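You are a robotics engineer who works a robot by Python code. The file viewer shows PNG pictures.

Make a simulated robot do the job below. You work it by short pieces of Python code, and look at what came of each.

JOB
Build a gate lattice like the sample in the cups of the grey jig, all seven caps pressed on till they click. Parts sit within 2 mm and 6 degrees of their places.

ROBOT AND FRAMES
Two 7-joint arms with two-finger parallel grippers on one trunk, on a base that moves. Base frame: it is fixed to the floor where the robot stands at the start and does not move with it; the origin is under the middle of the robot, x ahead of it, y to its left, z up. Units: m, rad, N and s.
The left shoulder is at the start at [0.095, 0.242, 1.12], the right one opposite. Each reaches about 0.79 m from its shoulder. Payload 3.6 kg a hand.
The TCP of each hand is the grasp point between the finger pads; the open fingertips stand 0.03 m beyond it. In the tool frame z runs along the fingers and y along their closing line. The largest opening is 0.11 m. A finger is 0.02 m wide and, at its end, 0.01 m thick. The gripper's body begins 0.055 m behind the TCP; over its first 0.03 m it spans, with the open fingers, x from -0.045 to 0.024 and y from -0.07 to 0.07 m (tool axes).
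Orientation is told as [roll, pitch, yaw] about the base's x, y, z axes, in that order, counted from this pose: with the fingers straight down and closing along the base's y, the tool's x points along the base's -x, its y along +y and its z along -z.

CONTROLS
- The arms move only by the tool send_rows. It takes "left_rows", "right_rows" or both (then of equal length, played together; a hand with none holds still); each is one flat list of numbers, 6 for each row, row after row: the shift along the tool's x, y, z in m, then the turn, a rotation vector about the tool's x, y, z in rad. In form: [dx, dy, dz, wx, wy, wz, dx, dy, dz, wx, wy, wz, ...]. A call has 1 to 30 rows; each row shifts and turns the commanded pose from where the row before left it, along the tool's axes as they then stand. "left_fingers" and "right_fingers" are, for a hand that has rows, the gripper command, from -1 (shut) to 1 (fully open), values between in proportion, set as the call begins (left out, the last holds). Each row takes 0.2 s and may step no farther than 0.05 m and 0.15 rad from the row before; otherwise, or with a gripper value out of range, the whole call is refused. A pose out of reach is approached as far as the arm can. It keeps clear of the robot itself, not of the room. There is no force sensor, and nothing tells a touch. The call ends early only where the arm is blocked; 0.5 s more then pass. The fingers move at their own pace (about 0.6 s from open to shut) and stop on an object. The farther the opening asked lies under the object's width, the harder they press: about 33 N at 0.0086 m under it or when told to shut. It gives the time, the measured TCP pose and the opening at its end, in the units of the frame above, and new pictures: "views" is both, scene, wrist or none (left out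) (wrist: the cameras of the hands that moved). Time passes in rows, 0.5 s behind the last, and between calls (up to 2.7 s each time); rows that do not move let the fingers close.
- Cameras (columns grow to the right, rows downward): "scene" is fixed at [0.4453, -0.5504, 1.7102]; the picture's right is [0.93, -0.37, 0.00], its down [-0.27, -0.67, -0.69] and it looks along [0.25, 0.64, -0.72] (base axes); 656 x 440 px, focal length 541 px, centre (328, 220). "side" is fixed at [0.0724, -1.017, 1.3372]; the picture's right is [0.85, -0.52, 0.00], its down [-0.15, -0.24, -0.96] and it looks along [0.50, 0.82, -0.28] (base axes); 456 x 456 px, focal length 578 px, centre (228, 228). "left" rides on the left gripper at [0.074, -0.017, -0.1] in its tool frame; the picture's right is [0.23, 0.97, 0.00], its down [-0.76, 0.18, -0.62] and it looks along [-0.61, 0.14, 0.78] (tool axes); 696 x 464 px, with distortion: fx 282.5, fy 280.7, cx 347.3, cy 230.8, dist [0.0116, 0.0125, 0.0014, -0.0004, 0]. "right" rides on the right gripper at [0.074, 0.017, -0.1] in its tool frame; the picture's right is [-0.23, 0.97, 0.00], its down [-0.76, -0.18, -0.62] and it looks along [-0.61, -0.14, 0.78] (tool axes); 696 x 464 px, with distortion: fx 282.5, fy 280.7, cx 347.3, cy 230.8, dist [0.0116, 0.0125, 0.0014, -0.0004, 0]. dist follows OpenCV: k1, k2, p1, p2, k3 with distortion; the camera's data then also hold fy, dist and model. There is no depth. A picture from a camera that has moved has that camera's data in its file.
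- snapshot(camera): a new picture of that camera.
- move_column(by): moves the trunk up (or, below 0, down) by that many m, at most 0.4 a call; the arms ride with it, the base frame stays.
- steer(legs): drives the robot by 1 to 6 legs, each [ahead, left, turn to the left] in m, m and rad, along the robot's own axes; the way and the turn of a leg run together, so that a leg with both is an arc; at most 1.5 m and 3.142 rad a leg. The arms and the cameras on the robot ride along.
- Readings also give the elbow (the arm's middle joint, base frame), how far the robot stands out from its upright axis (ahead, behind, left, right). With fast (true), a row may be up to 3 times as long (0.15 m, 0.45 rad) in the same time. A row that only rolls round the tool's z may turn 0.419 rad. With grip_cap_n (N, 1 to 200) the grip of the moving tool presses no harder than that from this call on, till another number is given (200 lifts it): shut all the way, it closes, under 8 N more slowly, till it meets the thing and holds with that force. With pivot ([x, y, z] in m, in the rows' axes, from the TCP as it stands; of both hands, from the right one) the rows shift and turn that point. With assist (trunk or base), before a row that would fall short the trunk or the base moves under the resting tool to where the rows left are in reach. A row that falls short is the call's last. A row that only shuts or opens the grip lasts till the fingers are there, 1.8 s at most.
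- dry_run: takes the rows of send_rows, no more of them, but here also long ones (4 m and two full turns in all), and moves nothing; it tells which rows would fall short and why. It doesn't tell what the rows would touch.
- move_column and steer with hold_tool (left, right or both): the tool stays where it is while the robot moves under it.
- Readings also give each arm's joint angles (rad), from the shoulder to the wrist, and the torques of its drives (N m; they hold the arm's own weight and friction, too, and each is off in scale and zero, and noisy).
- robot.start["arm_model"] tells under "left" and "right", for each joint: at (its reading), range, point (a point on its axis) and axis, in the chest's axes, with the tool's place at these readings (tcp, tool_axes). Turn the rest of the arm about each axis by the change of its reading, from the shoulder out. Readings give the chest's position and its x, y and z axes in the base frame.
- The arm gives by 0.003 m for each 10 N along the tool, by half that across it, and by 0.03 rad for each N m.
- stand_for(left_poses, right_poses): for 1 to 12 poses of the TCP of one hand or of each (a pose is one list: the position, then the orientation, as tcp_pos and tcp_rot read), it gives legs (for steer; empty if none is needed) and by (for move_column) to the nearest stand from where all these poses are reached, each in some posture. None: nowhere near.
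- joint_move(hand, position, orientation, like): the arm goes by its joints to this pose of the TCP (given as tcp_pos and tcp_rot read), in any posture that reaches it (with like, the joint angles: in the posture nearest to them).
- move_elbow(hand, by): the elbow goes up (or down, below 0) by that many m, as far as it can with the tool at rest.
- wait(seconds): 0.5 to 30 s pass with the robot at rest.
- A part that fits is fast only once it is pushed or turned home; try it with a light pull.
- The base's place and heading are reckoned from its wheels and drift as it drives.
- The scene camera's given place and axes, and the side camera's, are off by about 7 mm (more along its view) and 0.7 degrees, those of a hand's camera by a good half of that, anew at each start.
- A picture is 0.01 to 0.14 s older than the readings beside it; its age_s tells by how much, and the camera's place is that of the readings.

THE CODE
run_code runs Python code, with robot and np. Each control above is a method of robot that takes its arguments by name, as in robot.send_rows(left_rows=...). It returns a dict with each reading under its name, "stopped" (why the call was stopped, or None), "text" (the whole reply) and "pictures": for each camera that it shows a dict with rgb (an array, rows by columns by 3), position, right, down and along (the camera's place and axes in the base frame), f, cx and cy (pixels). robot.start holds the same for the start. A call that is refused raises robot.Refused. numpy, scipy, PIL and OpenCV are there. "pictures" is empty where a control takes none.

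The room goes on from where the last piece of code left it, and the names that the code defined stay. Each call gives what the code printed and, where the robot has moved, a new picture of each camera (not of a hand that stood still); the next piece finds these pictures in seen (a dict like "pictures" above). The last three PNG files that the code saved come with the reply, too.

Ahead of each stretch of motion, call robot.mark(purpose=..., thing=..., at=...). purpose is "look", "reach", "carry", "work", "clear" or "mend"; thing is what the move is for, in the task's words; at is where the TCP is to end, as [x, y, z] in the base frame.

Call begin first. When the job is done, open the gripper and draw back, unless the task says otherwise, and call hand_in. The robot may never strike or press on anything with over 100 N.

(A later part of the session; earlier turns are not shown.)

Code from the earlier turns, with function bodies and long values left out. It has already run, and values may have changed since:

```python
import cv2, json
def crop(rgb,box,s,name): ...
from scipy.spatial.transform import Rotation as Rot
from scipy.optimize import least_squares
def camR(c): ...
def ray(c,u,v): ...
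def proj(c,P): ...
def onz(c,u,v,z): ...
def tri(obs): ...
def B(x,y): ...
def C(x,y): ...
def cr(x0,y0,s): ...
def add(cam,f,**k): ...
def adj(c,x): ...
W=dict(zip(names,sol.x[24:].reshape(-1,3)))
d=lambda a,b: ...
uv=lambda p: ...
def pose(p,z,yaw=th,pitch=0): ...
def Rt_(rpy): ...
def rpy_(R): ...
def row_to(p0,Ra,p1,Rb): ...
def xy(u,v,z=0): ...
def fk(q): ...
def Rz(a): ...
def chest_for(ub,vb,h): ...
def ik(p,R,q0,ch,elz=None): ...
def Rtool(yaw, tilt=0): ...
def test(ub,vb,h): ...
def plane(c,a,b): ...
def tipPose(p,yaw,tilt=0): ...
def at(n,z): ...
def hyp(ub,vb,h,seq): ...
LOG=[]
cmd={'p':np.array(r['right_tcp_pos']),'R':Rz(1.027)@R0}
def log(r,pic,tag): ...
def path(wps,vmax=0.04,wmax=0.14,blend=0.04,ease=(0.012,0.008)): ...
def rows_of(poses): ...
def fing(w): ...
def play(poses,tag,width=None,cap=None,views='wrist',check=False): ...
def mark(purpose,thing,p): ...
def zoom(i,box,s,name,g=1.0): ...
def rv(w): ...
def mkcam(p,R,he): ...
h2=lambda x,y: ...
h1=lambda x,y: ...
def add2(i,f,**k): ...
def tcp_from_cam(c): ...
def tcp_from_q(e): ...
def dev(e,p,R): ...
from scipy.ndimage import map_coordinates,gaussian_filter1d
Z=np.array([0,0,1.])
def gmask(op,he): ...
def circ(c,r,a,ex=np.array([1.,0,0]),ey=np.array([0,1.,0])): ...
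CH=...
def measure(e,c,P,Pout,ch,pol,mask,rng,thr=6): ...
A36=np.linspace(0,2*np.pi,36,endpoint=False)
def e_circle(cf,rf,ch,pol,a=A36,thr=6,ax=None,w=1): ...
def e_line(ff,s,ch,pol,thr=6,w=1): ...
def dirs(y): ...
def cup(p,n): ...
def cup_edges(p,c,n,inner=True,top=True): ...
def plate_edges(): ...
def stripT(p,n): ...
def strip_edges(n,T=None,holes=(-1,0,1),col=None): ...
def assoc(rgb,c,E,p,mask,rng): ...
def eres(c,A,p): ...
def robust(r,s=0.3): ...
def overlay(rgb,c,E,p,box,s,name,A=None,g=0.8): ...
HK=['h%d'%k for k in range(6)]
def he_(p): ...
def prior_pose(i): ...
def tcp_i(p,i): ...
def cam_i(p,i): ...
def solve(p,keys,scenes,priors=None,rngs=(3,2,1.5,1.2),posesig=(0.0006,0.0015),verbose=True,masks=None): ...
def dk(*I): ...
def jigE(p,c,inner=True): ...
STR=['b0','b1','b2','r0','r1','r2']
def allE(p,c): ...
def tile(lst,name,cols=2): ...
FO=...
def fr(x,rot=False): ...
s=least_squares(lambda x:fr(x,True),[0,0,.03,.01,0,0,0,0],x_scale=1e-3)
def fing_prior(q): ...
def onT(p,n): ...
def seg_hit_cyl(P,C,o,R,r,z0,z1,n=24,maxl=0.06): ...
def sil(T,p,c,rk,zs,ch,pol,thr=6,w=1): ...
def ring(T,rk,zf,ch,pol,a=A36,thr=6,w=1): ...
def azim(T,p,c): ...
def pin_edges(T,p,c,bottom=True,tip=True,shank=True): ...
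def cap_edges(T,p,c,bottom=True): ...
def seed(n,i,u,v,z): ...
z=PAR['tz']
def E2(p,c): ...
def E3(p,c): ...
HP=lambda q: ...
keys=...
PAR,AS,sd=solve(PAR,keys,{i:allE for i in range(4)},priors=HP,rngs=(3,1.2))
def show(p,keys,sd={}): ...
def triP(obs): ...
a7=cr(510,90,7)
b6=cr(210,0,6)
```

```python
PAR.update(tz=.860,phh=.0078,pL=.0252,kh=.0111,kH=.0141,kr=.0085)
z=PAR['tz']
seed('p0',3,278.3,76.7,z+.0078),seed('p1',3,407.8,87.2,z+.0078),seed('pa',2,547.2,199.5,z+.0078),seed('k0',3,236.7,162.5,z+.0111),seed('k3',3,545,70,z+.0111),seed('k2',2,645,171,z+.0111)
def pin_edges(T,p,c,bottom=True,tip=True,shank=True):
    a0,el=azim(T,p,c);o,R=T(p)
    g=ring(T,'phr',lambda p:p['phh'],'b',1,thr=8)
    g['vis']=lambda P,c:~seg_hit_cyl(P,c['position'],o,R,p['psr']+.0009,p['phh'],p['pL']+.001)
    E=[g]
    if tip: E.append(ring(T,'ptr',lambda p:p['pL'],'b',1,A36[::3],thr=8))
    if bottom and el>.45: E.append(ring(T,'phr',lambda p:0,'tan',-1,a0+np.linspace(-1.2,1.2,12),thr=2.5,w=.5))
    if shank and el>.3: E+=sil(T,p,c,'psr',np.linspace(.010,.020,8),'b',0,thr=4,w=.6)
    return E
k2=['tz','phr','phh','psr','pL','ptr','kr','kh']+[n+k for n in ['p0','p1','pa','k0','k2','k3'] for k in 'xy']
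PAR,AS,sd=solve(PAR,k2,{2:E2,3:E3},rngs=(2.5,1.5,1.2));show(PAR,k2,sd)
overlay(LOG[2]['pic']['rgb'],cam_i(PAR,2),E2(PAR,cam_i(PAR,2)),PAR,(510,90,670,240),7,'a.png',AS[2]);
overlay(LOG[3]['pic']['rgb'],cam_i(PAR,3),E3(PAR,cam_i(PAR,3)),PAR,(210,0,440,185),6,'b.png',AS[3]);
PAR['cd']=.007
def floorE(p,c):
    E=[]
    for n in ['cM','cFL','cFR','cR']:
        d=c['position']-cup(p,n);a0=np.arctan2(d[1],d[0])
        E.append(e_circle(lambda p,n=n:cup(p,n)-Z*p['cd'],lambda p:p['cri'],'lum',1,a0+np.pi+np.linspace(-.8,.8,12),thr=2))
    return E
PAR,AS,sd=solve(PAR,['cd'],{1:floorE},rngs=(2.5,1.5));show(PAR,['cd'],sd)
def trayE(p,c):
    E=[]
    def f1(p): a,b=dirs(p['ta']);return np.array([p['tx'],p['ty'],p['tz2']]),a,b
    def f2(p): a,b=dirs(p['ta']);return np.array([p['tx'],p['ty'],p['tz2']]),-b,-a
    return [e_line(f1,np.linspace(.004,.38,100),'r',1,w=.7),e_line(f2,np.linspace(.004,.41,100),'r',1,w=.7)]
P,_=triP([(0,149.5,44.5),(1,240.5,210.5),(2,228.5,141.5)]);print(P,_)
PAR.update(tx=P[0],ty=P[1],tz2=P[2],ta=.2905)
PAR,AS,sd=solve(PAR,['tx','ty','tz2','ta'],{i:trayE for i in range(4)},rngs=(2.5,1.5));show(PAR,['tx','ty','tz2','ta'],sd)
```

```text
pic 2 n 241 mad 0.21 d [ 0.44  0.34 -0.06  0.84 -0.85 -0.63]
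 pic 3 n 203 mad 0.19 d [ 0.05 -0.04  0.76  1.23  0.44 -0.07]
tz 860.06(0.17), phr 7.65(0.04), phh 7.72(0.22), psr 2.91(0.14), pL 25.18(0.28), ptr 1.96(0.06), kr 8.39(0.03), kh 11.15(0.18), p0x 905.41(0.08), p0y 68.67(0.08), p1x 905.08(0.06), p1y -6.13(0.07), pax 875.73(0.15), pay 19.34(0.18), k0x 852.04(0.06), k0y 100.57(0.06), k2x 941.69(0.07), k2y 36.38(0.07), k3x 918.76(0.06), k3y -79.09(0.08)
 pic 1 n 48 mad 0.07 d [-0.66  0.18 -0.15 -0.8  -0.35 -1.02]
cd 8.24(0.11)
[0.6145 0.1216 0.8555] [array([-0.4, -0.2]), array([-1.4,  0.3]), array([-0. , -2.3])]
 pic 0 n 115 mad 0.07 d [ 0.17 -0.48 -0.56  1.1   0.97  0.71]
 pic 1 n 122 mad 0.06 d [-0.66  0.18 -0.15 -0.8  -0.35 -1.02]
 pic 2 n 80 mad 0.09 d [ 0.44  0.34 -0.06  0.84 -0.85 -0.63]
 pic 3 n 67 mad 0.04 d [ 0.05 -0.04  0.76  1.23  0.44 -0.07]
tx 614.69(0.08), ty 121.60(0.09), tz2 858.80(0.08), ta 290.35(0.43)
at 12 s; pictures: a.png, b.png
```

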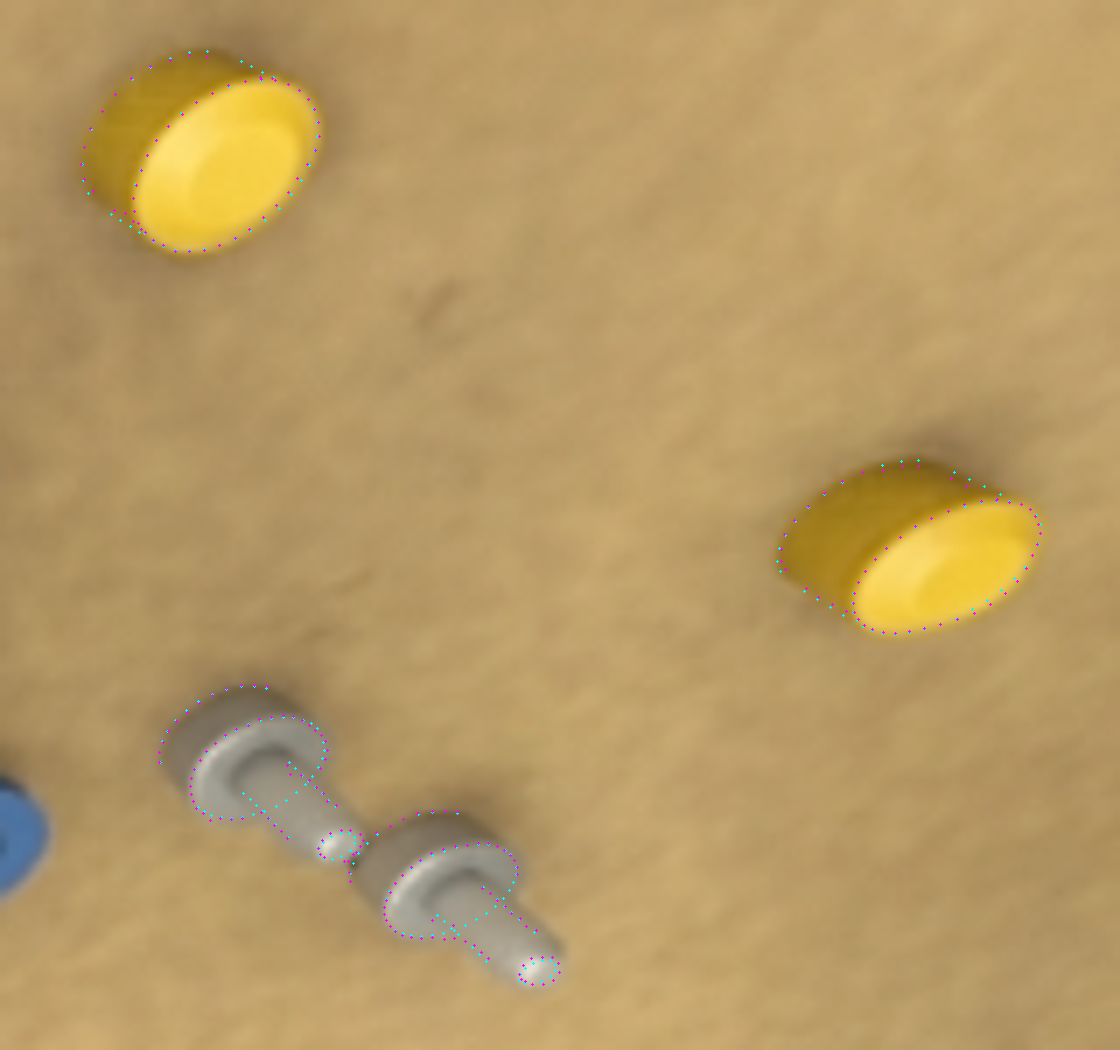

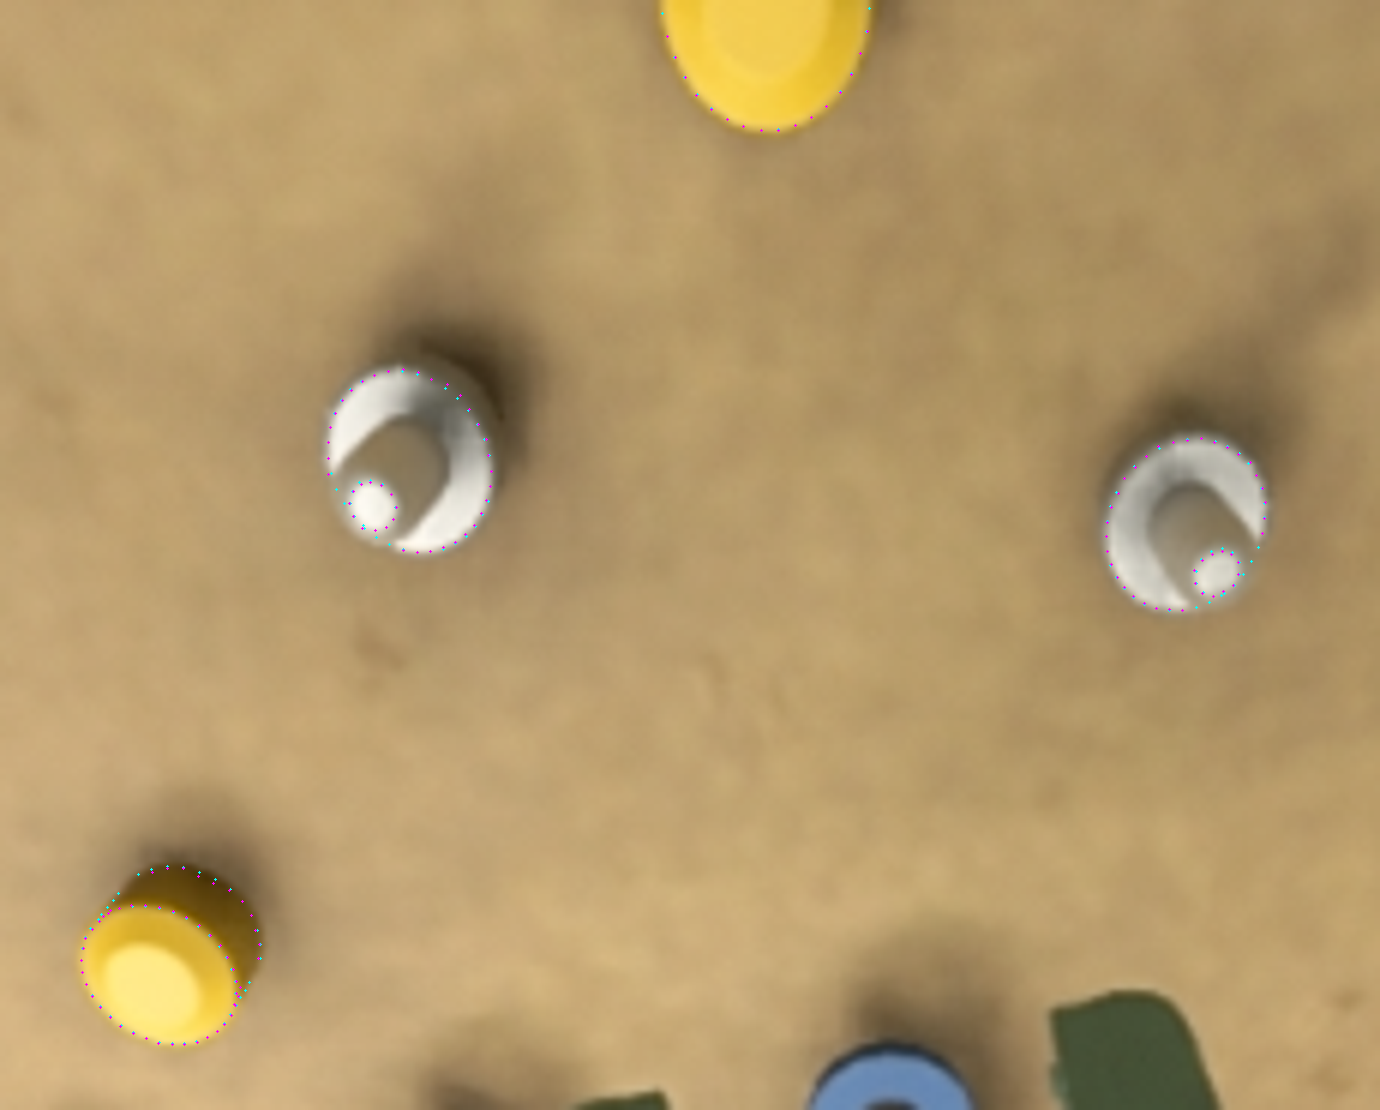

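```python
PAR.update(psr=.00375,tz=.8597,phh=.008,pL=.0255,kh=.0115,kH=.0144)
def pin_edges(T,p,c,bottom=True,tip=True,shank=False):
    a0,el=azim(T,p,c);o,R=T(p)
    g=ring(T,'phr',lambda p:p['phh'],'b',1,thr=8)
    g['vis']=lambda P,c:~seg_hit_cyl(P,c['position'],o,R,p['psr']+.0009,p['phh'],p['pL']+.001)
    E=[g]
    if tip: E.append(ring(T,'ptr',lambda p:p['pL'],'b',1,A36[::3],thr=8))
    if bottom and el>.45: E.append(ring(T,'phr',lambda p:0,'tan',-1,a0+np.linspace(-1.2,1.2,12),thr=2.5,w=.5))
    if shank and el>.3: E+=sil(T,p,c,'psr',np.linspace(.010,.020,8),'b',0,thr=4,w=.6)
    return E
# carry the scene-camera places of the other parts into the refined frame
A_=np.array([W[n][:2] for n in ['p1','k0','k2','k3','b0m','r2m']]);B_=np.array([[PAR[n+'x'],PAR[n+'y']] for n in ['p1','k0','k2','k3','b0','r2']])
sh=(B_-A_).mean(0);print(B_-A_)
for n in ['p2','p3','p4','p5','p6','k1','k4','k5','k6']:
    q=W[n][:2]+sh+0.004*np.array([1,-1])*0; PAR[n+'x'],PAR[n+'y']=q
def P_(n,z): return np.array([PAR[n+'x'],PAR[n+'y'],z])
def delta(i):
    p,R=tcp_i(PAR,i);e=LOG[i];tip=p+R[:,2]*.03;ct=e['cp']+e['cR'][:,2]*.03
    return tip-ct,R@e['cR'].T
def aim(tip,R,D):
    Rc=D[1].T@R; return np.array(tip)-D[0]-Rc[:,2]*.03,Rc
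def tip_i(i): p,R=tcp_i(PAR,i); return p+R[:,2]*.03
for i in range(4): print(uv(delta(i)[0])*1e3,uv(Rot.from_matrix(delta(i)[1]).as_rotvec())*1e3)
D=delta(3)
mark('reach','pin',aim(P_('p0',.8703),Rtool(-180),D)[0])
i=play(path([aim(P_('p0',.905),Rtool(-180),D),aim(P_('p0',.892),Rtool(-180),D)],blend=.012),'above p0',width=0.022)
ONTRAY=list(STR)
def trayAll(p,c): return sum([strip_edges(n) for n in ONTRAY],[])+trayE(p,c)
PAR,AS,sd=solve(PAR,dk(i),{i:trayAll},rngs=(3,1.2))
f=lambda p,c:pin_edges(onT(p,'p0'),p,c)
old=P_('p0',0)
PAR,AS,sd=solve(PAR,['p0x','p0y'],{i:f},rngs=(3,1.2));print(uv(P_('p0',0)-old)*1e3,uv(tip_i(i)-P_('p0',PAR['tz']))*1e3,uv(delta(i)[0])*1e3)
overlay(LOG[i]['pic']['rgb'],cam_i(PAR,i),f(PAR,cam_i(PAR,i)),PAR,(290,100,420,230),7,'a.png',AS[i]);
```

```text
[[ 0.0054 -0.005 ]
 [ 0.0063 -0.006 ]
 [ 0.0064 -0.006 ]
 [ 0.0053 -0.0067]
 [ 0.0059 -0.0059]
 [ 0.0037 -0.0065]]
[-0.472  -1.0385 -1.1733] [-1.6236  2.7123 -0.8752]
[-1.7894 -1.5621 -0.868 ] [-1.0701  2.9547 -4.0279]
[-0.8827 -1.6467 -0.4398] [0.3223 0.2538 1.2729]
[-3.4187 -1.4665  0.1852] [-5.1972 -0.2741 -1.5502]
4 above p0 n 5 t 13.5 tip [ 0.8889 -0.1995  0.8918] err mm [-1.5 -1.2 -0.4] mrad [-4. -3.  0.] op 0.0215 q [ 2.22  1.54 -2.04  1.52 -2.15  1.86  0.11] elb [ 0.65 -0.37  1.12]
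 pic 4 n 186 mad 0.12 d [-0.01 -0.76 -0.14 -1.46  0.55 -0.72]
numpy/_core/fromnumeric.py:3860: RuntimeWarning: Mean of empty slice.
  return _methods._mean(a, axis=axis, dtype=dtype,
numpy/_core/_methods.py:144: RuntimeWarning: invalid value encountered in scalar divide
  ret = ret.dtype.type(ret / rcount)
 pic 4 n 0 mad nan d [-0.01 -0.76 -0.14 -1.46  0.55 -0.72]
[0. 0. 0.] [ 1.8266 -1.05   31.8962] [-1.5921 -2.5165 -0.2186]
at 13 s; pictures: scene, right, side, a.png
```

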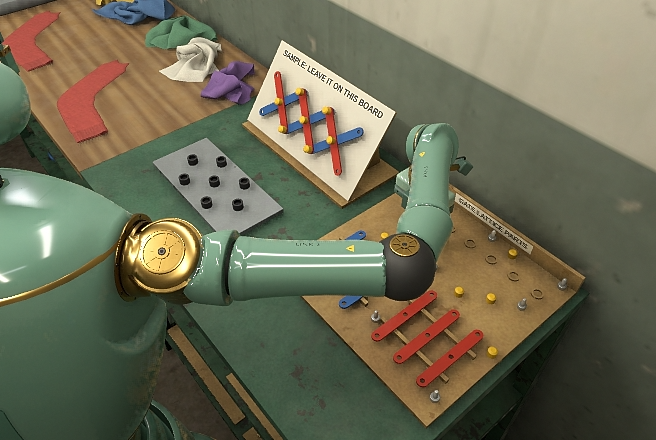

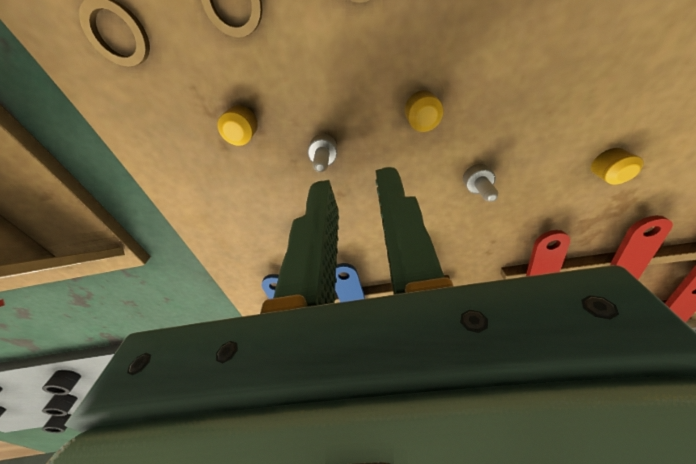

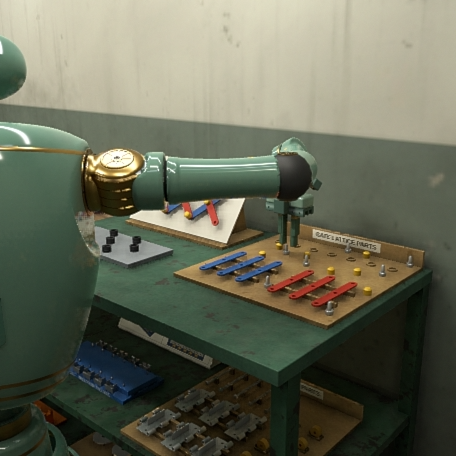

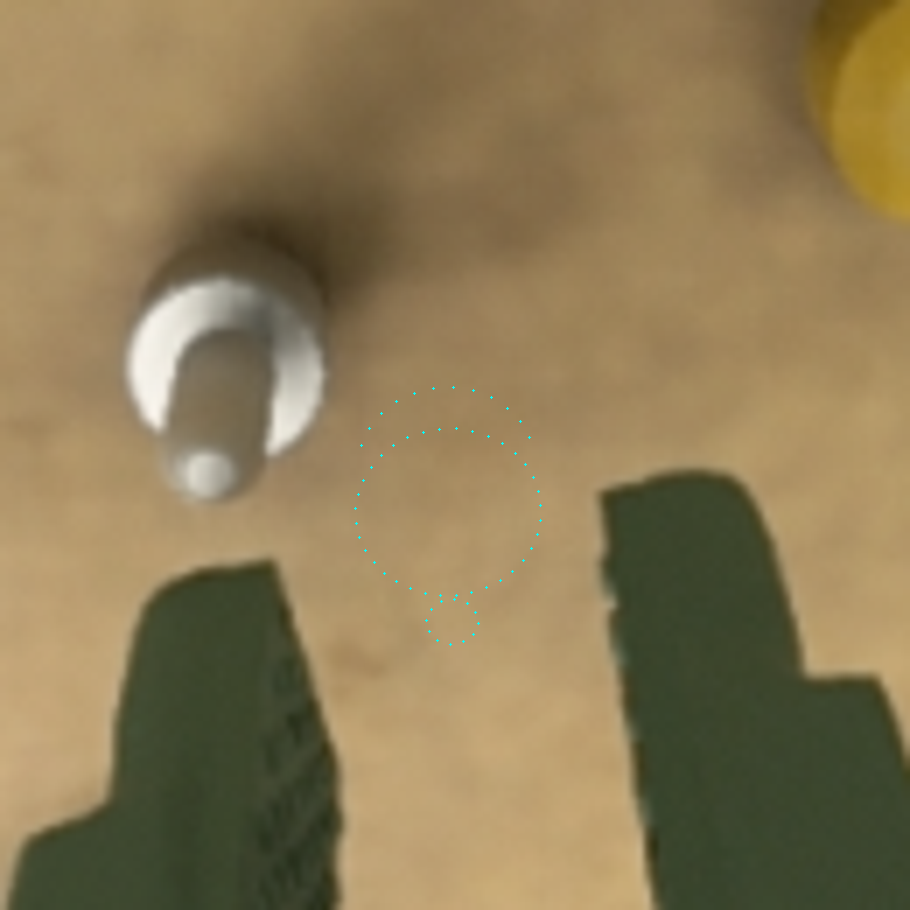

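```python
sn=robot.snapshot(camera='right');print(sn['text'])
tile([(4,(290,110,360,190),8,1),(sn['pictures']['right']['rgb'],(290,110,360,190),8,1)],'a.png')
print(seed('p0',4,290+226/7,100+370/7,PAR['tz']+.008),uv(old))
```

```text
taken
[ 0.9018 -0.1866  0.8677] [ 0.8855 -0.201   0.    ]
at 13 s; pictures: a.png
```

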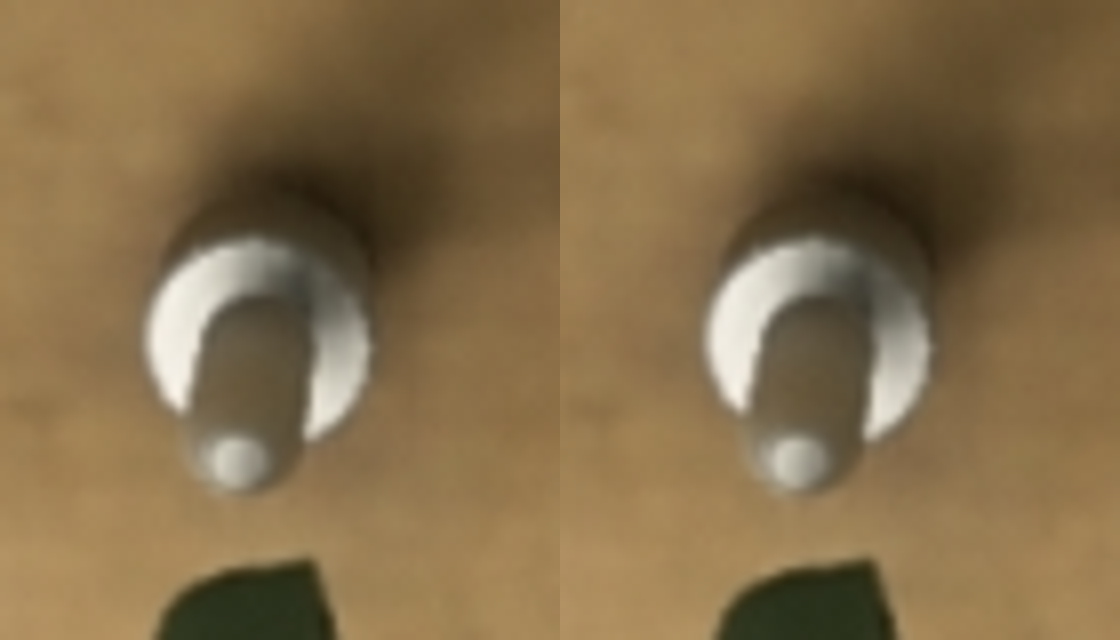

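```python
def objE(n): return (lambda p,c:pin_edges(onT(p,n),p,c)) if n[0]=='p' else (lambda p,c:cap_edges(onT(p,n),p,c))
def coarse(n,i,span=0.012):
    c=cam_i(PAR,i);pin=n[0]=='p';img=LOG[i]['pic']['rgb'].astype(float)@np.array(CH['b' if pin else 'yb'])
    r=PAR['phr' if pin else 'kr'];z=PAR['tz']+PAR['phh' if pin else 'kh'];m=gmask(LOG[i]['op'],he_(PAR))
    g=np.arange(-span,span+1e-6,.0006);G=np.array([(a,b,0) for a in g for b in g])+P_(n,z)
    def samp(rr):
        q=proj(c,(G[:,None,:]+circ(np.zeros(3),rr,A36)[None]).reshape(-1,3))-.5
        return map_coordinates(img,[q[:,1],q[:,0]],order=1,mode='nearest').reshape(len(G),-1),map_coordinates(m,[q[:,1],q[:,0]],order=0,cval=1).reshape(len(G),-1)
    (a,ma),(b,mb)=samp(r-.001),samp(r+.001)
    sc=(np.clip(a-b,-30,40)*(ma==0)*(mb==0)).mean(1);k=sc.argmax()
    return G[k],sc[k]
KNOWN=['p1','k0','k2','k3']
def inview(i,P,mg=18):
    c=cam_i(PAR,i)
    if (P-c['position'])@c['along']<.04: return False
    q=proj(c,P)[0]; return mg<q[0]<696-mg and mg<q[1]<464-mg and gmask(LOG[i]['op'],he_(PAR))[int(q[1]),int(q[0])]==0
LOOSE=['p0','p1','p2','p3','p4','p5','p6']+['k%d'%k for k in range(7)]
def see_tray(i,n=None,pic='a.png',extra=True):
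    global PAR
    f=lambda p,c:trayAll(p,c)+sum([objE(k)(p,c) for k in KNOWN if k!=n and k in LOOSE],[])
    PAR,AS,sd=solve(PAR,dk(i),{i:f},rngs=(3,1.2))
    for k in LOOSE:
        if k!=n and (k in KNOWN or not extra or not inview(i,P_(k,.868)) or np.linalg.norm(P_(k,.868)-cam_i(PAR,i)['position'])>.26): continue
        old=P_(k,0);G,sc=coarse(k,i)
        if sc<10: print('  NOT FOUND',k,round(sc,1)); 
        if sc<10 and k==n: raise Exception('lost')
        if sc<10: continue
        PAR[k+'x'],PAR[k+'y']=G[:2]
        PAR,A2,sd=solve(PAR,[k+'x',k+'y'],{i:objE(k)},rngs=(2,1.2),verbose=False)
        print('  ',k,'score %.0f'%sc,'at',uv(P_(k,0))[:2],'moved',(uv(P_(k,0)-old)*1e3)[:2].round(2),'n',sum(len(a[1]) for a in A2[i]))
        if k not in KNOWN: KNOWN.append(k)
        if k==n and pic:
            q=proj(cam_i(PAR,i),P_(k,.87))[0].astype(int)
            overlay(LOG[i]['pic']['rgb'],cam_i(PAR,i),objE(k)(PAR,cam_i(PAR,i)),PAR,(q[0]-60,q[1]-45,q[0]+60,q[1]+45),7,pic,A2[i])
    if n: print('  tip - part',(uv(tip_i(i)-P_(n,PAR['tz']))*1e3).round(2),'delta',(uv(delta(i)[0])*1e3).round(2),(uv(Rot.from_matrix(delta(i)[1]).as_rotvec())*1e3).round(1))
see_tray(4,'p0',None)
mark('reach','pin',aim(P_('p0',.8703),Rtool(-180),delta(4))[0])
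i=play(path([aim(P_('p0',.891),Rtool(-180),delta(4))]),'above p0')
see_tray(i,'p0')
```

```text
pic 4 n 322 mad 0.17 d [ 0.09 -0.72 -0.12 -1.56  0.62 -0.6 ]
   p0 score 28 at [ 0.9014 -0.1865] moved [-0.34  0.09] n 40
   k1 score 40 at [ 0.9252 -0.1475] moved [1.73 0.01] n 49
  tip - part [-14.02 -15.49  31.91] delta [-1.48 -2.5  -0.2 ] [-5.7 -1.7 -1.6]
5 above p0 n 3 t 14.6 tip [ 0.9029 -0.184   0.8912] err mm [-2.6 -1.7  0.5] mrad [ 0.  4. -1.] op 0.0215 q [ 2.18  1.47 -2.04  1.45 -2.09  1.82  0.12] elb [ 0.66 -0.35  1.13]
 pic 5 n 387 mad 0.16 d [ 0.22 -0.42 -0.32  0.15 -0.09 -0.06]
   p0 score 28 at [ 0.9015 -0.1865] moved [0.07 0.01] n 40
  tip - part [-1.51  0.32 31.74] delta [-2.93 -2.17  0.24] [-0.2  3.4 -1.3]
at 15 s; pictures: scene, right, side, a.png
```

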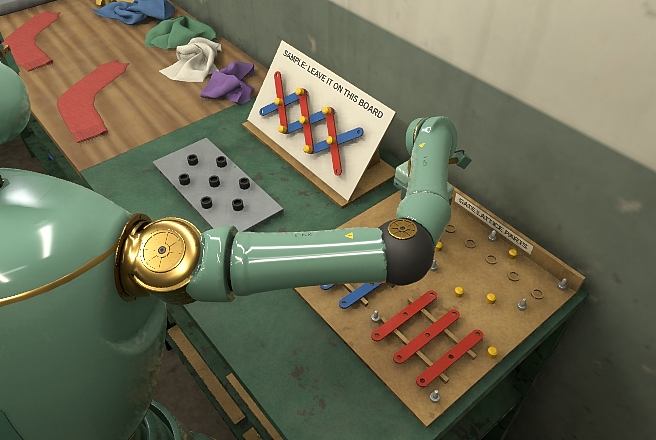

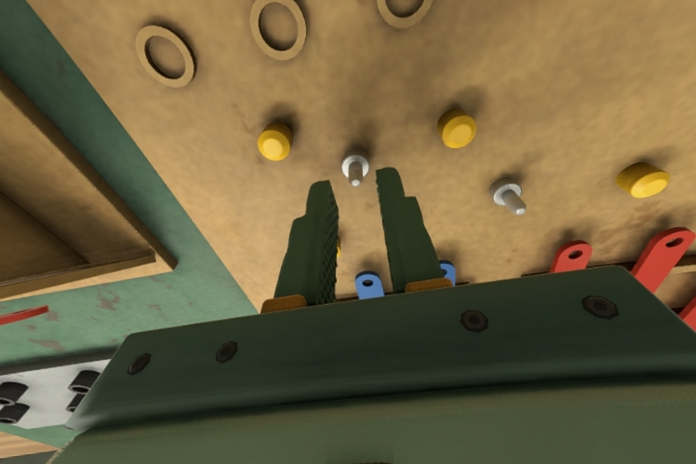

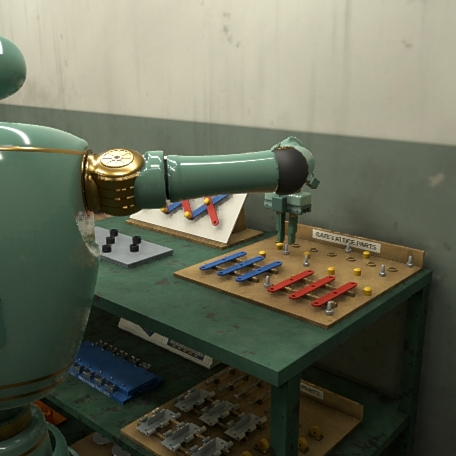

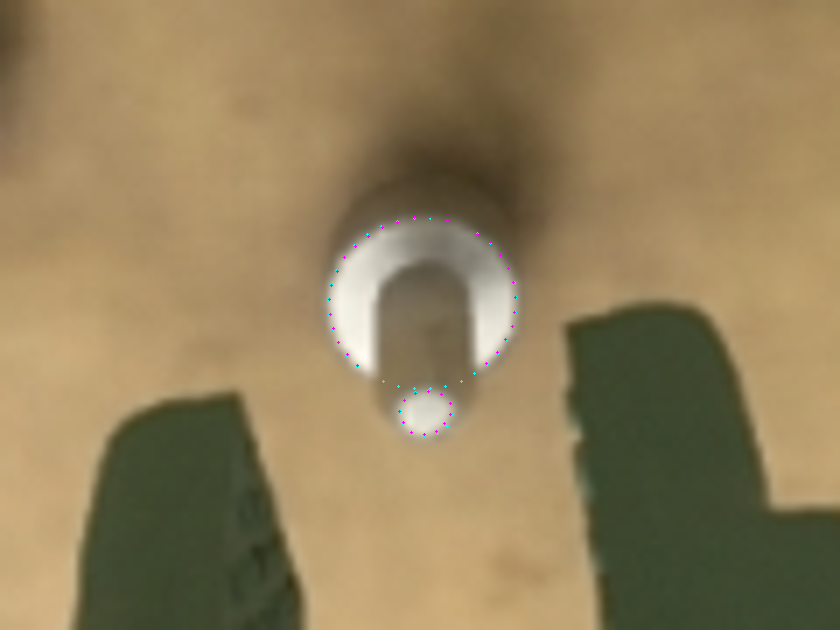

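```python
i=play(path([aim(P_('p0',.8703),Rtool(-180),delta(5))],ease=(.006,.004)),'at p0')
see_tray(i,'p0')
```

```text
6 at p0 n 4 t 15.9 tip [ 0.9044 -0.1844  0.8701] err mm [-0.8  1.2 -0.7] mrad [-0.  0. -1.] op 0.0215 q [ 2.12  1.46 -2.05  1.44 -2.05  1.73  0.16] elb [ 0.66 -0.35  1.12]
 pic 6 n 218 mad 0.11 d [ 0.26 -2.27  0.18 -0.38 -0.19  0.77]
   p0 score 30 at [ 0.9015 -0.1864] moved [0.04 0.09] n 40
  tip - part [1.13 0.75 9.94] delta [-1.76 -1.32 -0.42] [-1.4  1.4 -1.1]
at 16 s; pictures: scene, right, side, a.png
```

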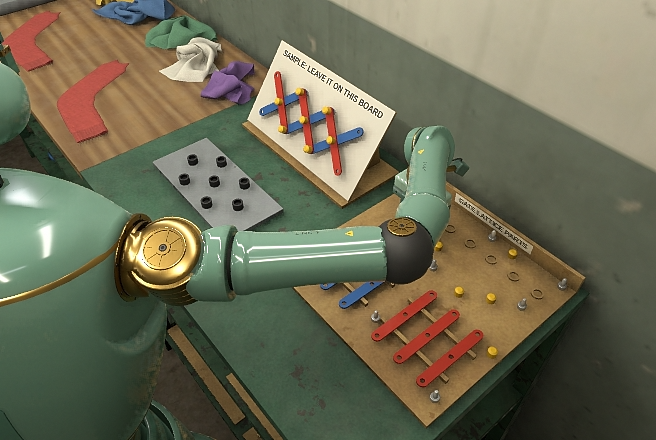

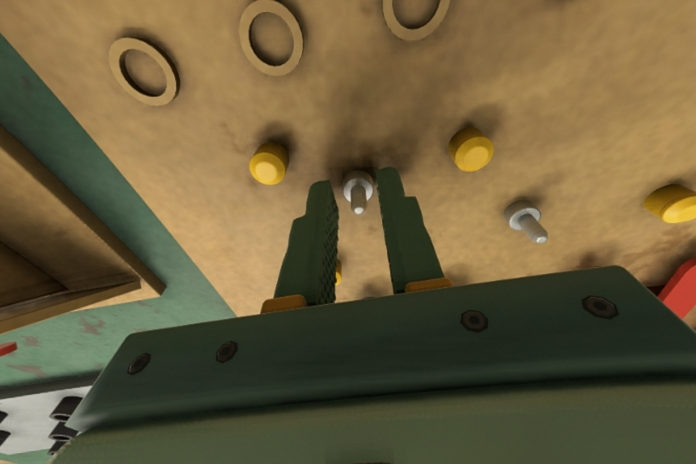

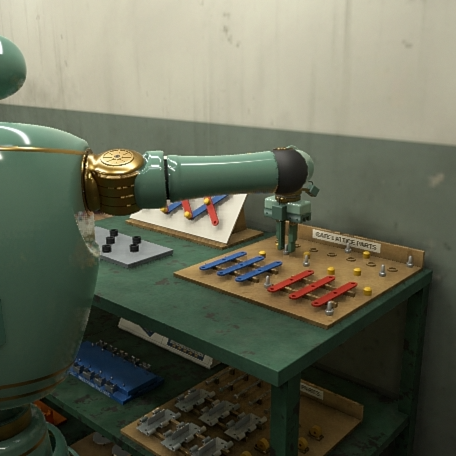

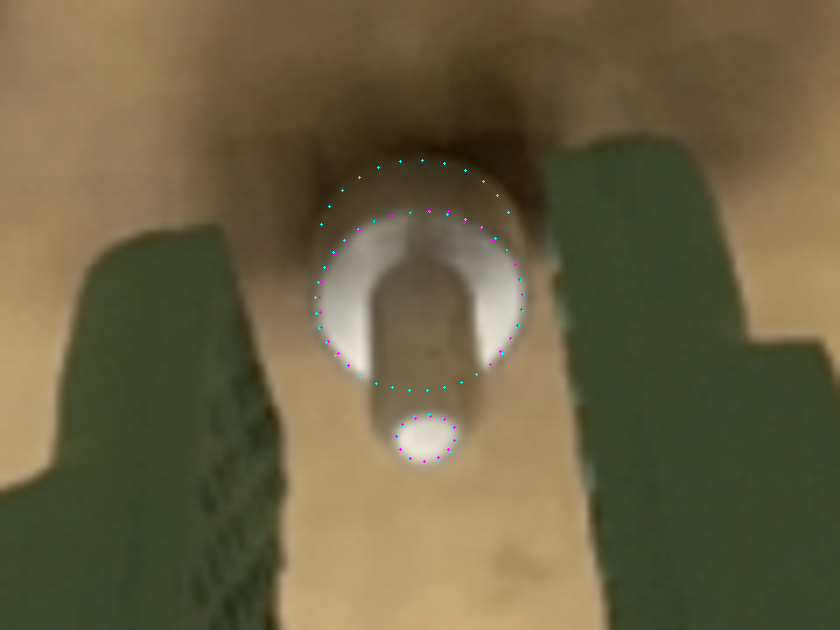

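```python
def hold(): return [(cmd['p'].copy(),cmd['R'].copy())]
i=play(hold(),'grip p0',width=0,cap=20)
PAR,AS,sd=solve(PAR,dk(i),{i:lambda p,c:trayAll(p,c)+sum([objE(k)(p,c) for k in KNOWN if k!='p0'],[])},rngs=(3,1.2))
print((uv(tip_i(i)-P_('p0',PAR['tz']))*1e3).round(2),(uv(delta(i)[0])*1e3).round(2))
overlay(LOG[i]['pic']['rgb'],cam_i(PAR,i),objE('p0')(PAR,cam_i(PAR,i)),PAR,(320,150,400,230),12,'a.png',g=.6);
```

```text
7 grip p0 n 1 t 17.0 tip [ 0.9044 -0.1844  0.8701] err mm [-1.   1.  -0.7] mrad [-1.  1. -1.] op 0.0066 q [ 2.12  1.46 -2.05  1.44 -2.05  1.73  0.16] elb [ 0.66 -0.35  1.12]
 pic 7 n 163 mad 0.10 d [ 0.   -2.36  0.39 -0.3  -0.06  0.34]
[ 0.69  0.55 10.15] [-2.2  -1.53 -0.21]
at 17 s; pictures: scene, right, side, a.png
```

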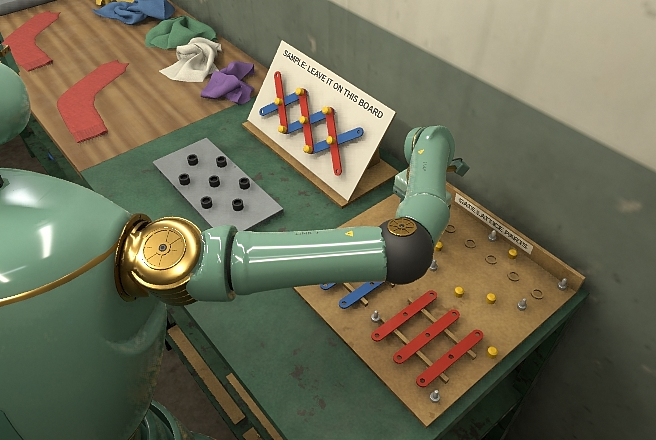

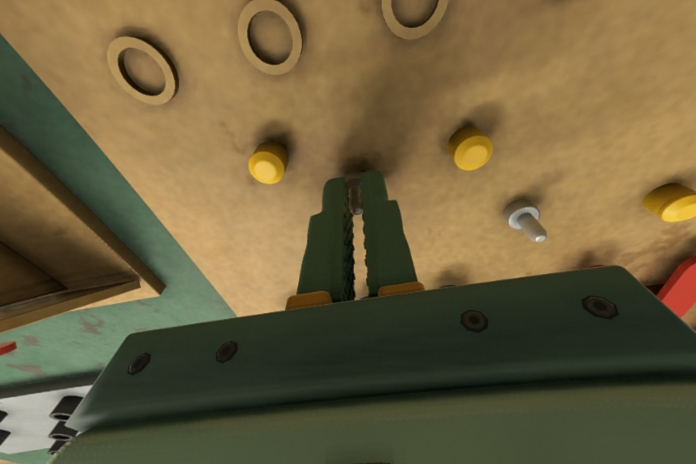

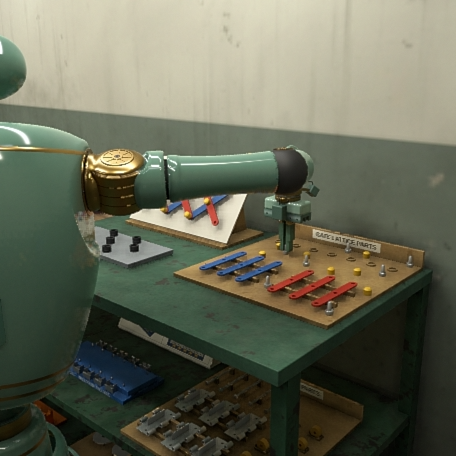

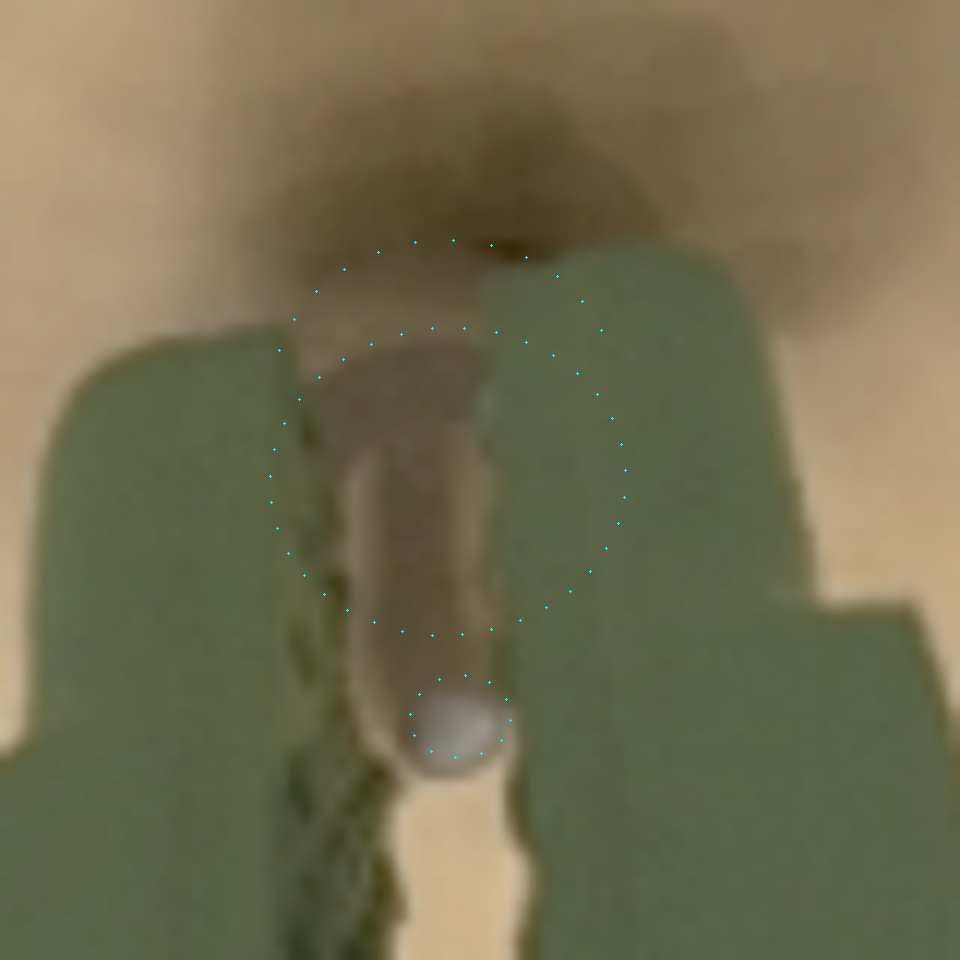

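```python
def in_tool(i,o,R):
    p,Rt=tcp_i(PAR,i); return Rt.T@(o-p),Rt.T@R
HELD=in_tool(6,P_('p0',PAR['tz']),np.eye(3));print(HELD[0]*1e3)
HELD[0][1]=HELD[0][1]-0.00075+0.0002
DJ=delta(1);DJ=(DJ[0],np.eye(3))
def liftpose(dz): return (cmd['p']+Z*dz,cmd['R'].copy())
tg=cup(PAR,'cL')
mark('carry','pin',aim(tg+Z*.002,Rtool(-180),DJ)[0])
i=play(path([liftpose(.055),tipPose(xy(.75,-.09,.94),-180),aim(tg+Z*.05,Rtool(-180),DJ),aim(tg+Z*.028,Rtool(-180),DJ)],blend=.03,ease=(.008,.005)),'over cL',check=True)
PAR,AS,sd=solve(PAR,dk(i),{i:jigE},rngs=(4,2,1.2))
print((uv(tip_i(i)-tg)*1e3).round(2),(uv(delta(i)[0])*1e3).round(2),(uv(Rot.from_matrix(delta(i)[1]).as_rotvec())*1e3).round(1))
def heldT(i,H=None):
    H=H or HELD
    def T(p): a,R=tcp_i(p,i); return a+R@H[0],R@H[1]
    return T
overlay(LOG[i]['pic']['rgb'],cam_i(PAR,i),pin_edges(heldT(i),PAR,cam_i(PAR,i))+jigE(PAR,cam_i(PAR,i)),PAR,(315,130,405,230),10,'a.png',g=.6);
overlay(LOG[i]['pic']['rgb'],cam_i(PAR,i),jigE(PAR,cam_i(PAR,i)),PAR,(200,0,696,300),3,'b.png',AS[i]);
```

```text
[-1.1469  0.7404 39.9357]
8 over cL n 22 t 22.2 tip [0.6625 0.3159 0.9081] err mm [-1.  -1.6  0.2] mrad [-1. -2.  1.] op 0.0066 q [ 1.94  0.19 -1.83  1.18 -1.86  1.71  1.16] elb [0.67 0.03 1.17]
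 pic 8 n 358 mad 0.16 d [ 1.15  0.12 -0.19  0.11  0.29 -0.1 ]
[ 1.34 -1.03 29.47] [-0.45 -2.59  0.6 ] [-1.4 -1.1  0. ]
at 22 s; pictures: scene, right, side, a.png, b.png
```

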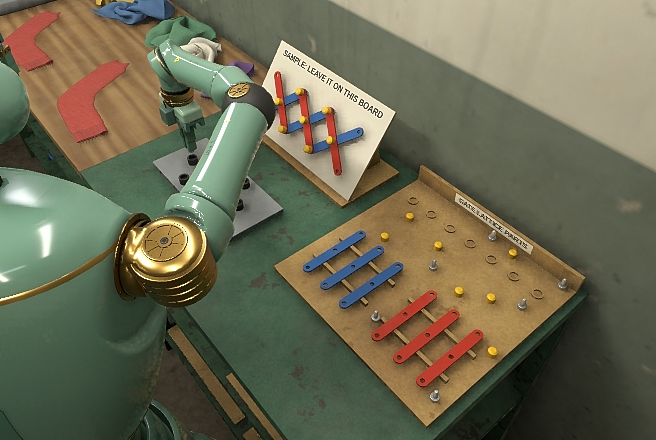

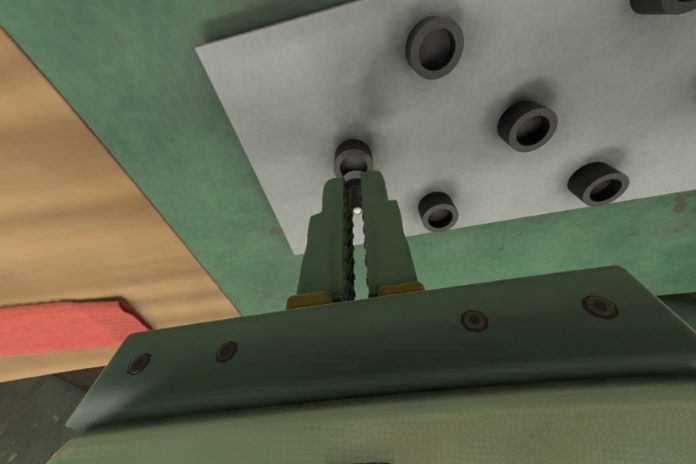

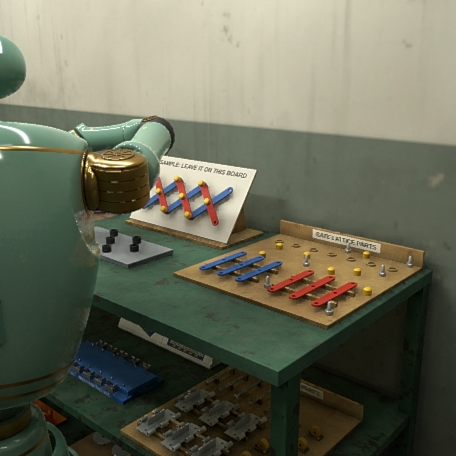

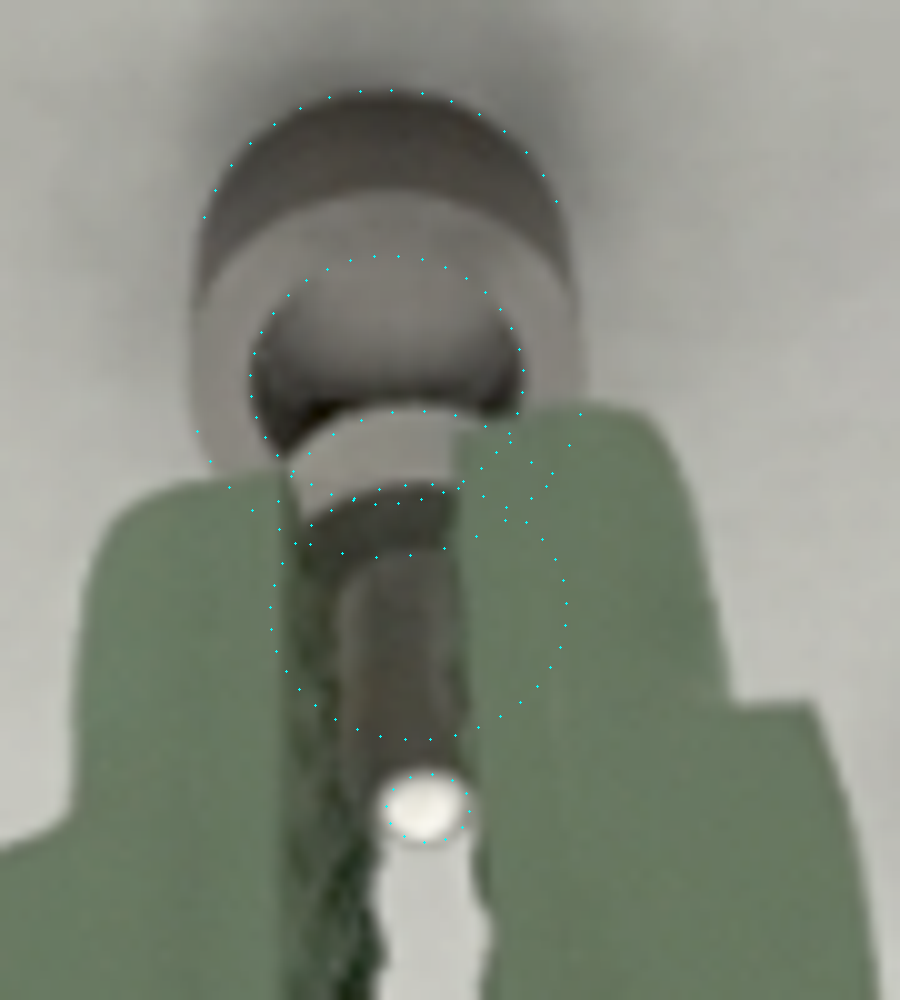

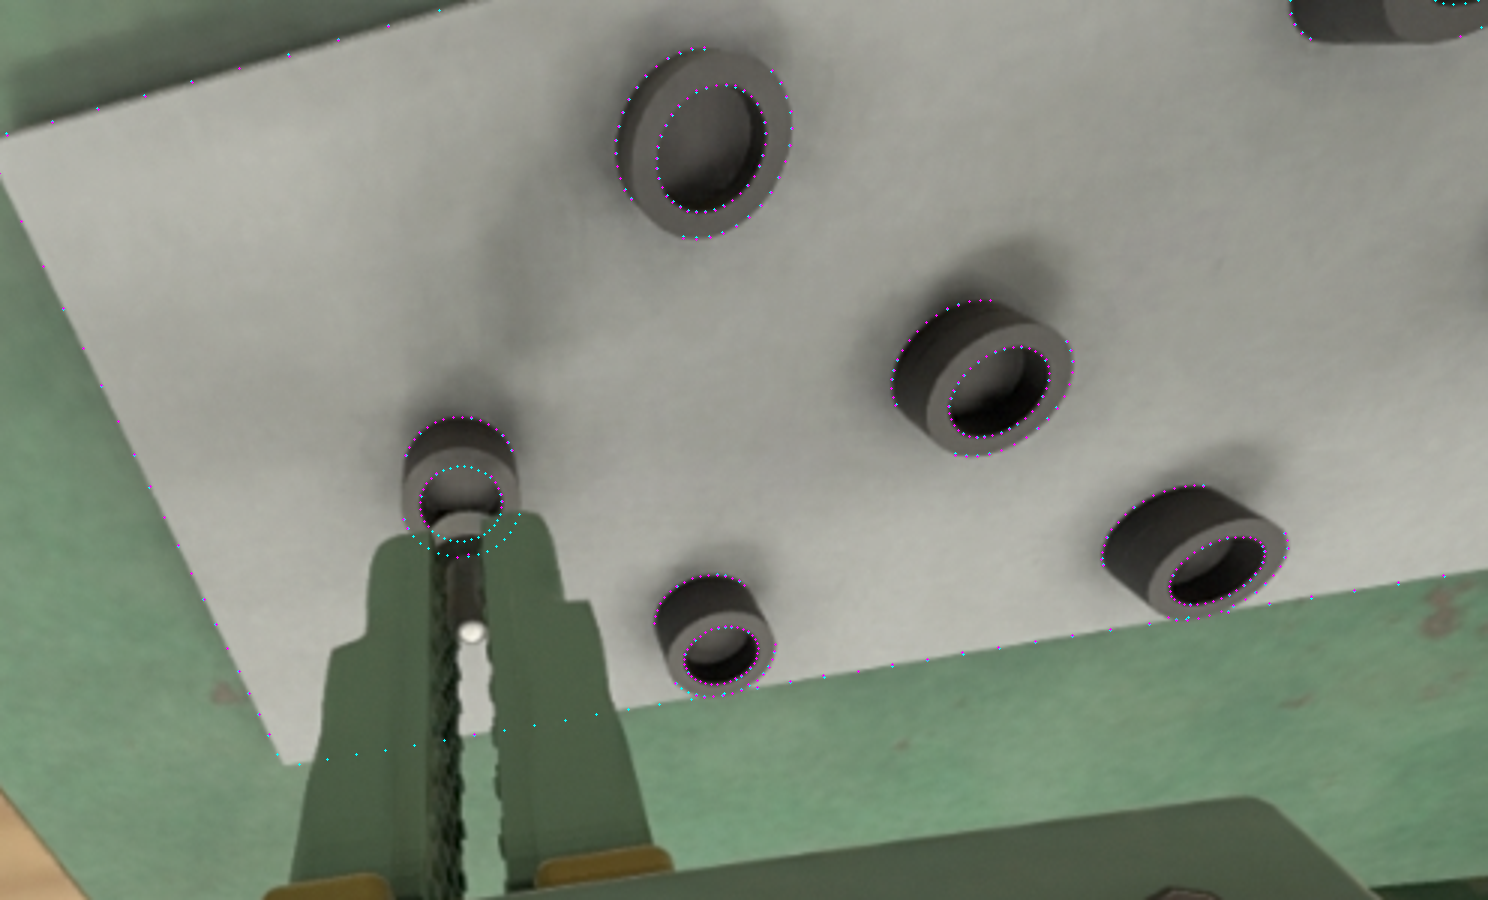

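```python
def finger_vis(i,mg=.0007):
    def vis(P,c):
        a,R=tcp_i(PAR,i);p=(P-a)@R;C=(c['position']-a)@R;op=LOG[i]['op']
        t=np.linspace(0.004,.35,90)[None,:,None];q=p[:,None,:]*(1-t)+C*t
        ay=np.abs(q[...,1])
        hit=(np.abs(q[...,0])<.0098+mg)&(ay>op/2+.0003-mg)&(q[...,2]<.03+mg)&((ay<op/2+.0115+mg)|((q[...,2]<.012)&(ay<op/2+.019)))
        return ~hit.any(1)
    return vis
def bodymask(p,c,m):
    m=np.zeros_like(m);cv2.fillPoly(m,[np.array([(60,426),(126,329),(628,259),(696,337),(696,464),(40,464)])],1);return m
def andvis(E,v):
    for g in E:
        v0=g.get('vis'); g['vis']=v if v0 is None else (lambda P,c,v0=v0:v0(P,c)&v(P,c))
    return E
def HT(i):
    def T(p):
        a,R=tcp_i(p,i); return a+R@np.array([p['Hx'],p['Hy'],p['Hz']]),R@rv([p['Ha'],p['Hb'],p['Hc']])@HR0
    return T
def set_held(H):
    global HR0,H0
    HR0=H[1].copy();H0=H[0].copy();PAR.update(Hx=H[0][0],Hy=H[0][1],Hz=H[0][2],Ha=0.,Hb=0.,Hc=0.)
def heldpinE(i,bottom=True):
    def f(p,c):
        T=HT(i);a0,el=azim(T,p,c)
        E=[ring(T,'ptr',lambda p:p['pL'],'b',1,A36[::2],thr=8),ring(T,'phr',lambda p:p['phh'],'lum',0,a0+np.linspace(-1.2,1.2,25),thr=4)]
        if bottom: E.append(ring(T,'phb',lambda p:0,'lum',0,a0+np.linspace(-1.2,1.2,25),thr=4))
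        return andvis(E,finger_vis(i))
    return f
PAR['phb']=.0079
set_held(HELD)
PAR,AS,sd=solve(PAR,['Hx','Hy','phb'],{8:heldpinE(8)},rngs=(1.5,1.2),masks={8:bodymask});show(PAR,['Hx','Hy','Hz','phb'],sd)
overlay(LOG[8]['pic']['rgb'],cam_i(PAR,8),heldpinE(8)(PAR,cam_i(PAR,8)),PAR,(330,160,390,225),14,'a.png',AS[8],g=.6);
def held_off(i,tg): o,R=HT(i)(PAR); return uv(o-tg)*1e3,uv(R[:,2])[:2]*1e3
def shift_to(i,goal,rot=None):
    """commanded pose that brings the held part's origin to goal (and turns it by rot about itself)"""
    o,R=HT(i)(PAR);e=LOG[i];Q=np.eye(3) if rot is None else rot
    a,_=tcp_i(PAR,i)
    return e['cp']+(goal-o)+(Q@(a-o)-(a-o)),Q@e['cR']
print(held_off(8,tg))
i=play(path([shift_to(8,tg+Z*.009),shift_to(8,tg+Z*.002)],blend=.004,ease=(.005,.003)),'at rim cL')
PAR,AS,sd=solve(PAR,dk(i),{i:jigE},rngs=(3,1.2));print(held_off(i,tg),(uv(delta(i)[0])*1e3).round(2))
overlay(LOG[i]['pic']['rgb'],cam_i(PAR,i),heldpinE(i)(PAR,cam_i(PAR,i))+jigE(PAR,cam_i(PAR,i)),PAR,(315,140,395,225),11,'b.png',g=.6);
```

```text
pic 8 n 30 mad 0.27 d [ 1.15  0.12 -0.19  0.11  0.29 -0.1 ]
Hx -0.99(0.09), Hy 0.09(0.12), Hz 39.94(0.00), phb 7.88(0.14)
(array([ 0.3602, -1.1259, 19.5348]), array([0.9244, 0.253 ]))
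9 at rim cL n 4 t 23.3 tip [0.6621 0.317  0.8906] err mm [-1.3 -1.8  1.5] mrad [-1. -2.  1.] op 0.0066 q [ 1.91  0.18 -1.83  1.17 -1.87  1.68  1.17] elb [0.67 0.03 1.16]
 pic 9 n 332 mad 0.17 d [ 0.7  -0.14  0.35  0.06  0.49 -0.48]
(array([-0.2191, -0.0729,  2.3595]), array([1.6728, 0.7025])) [-0.66 -2.66  0.96]
at 23 s; pictures: scene, right, side, a.png, b.png
```

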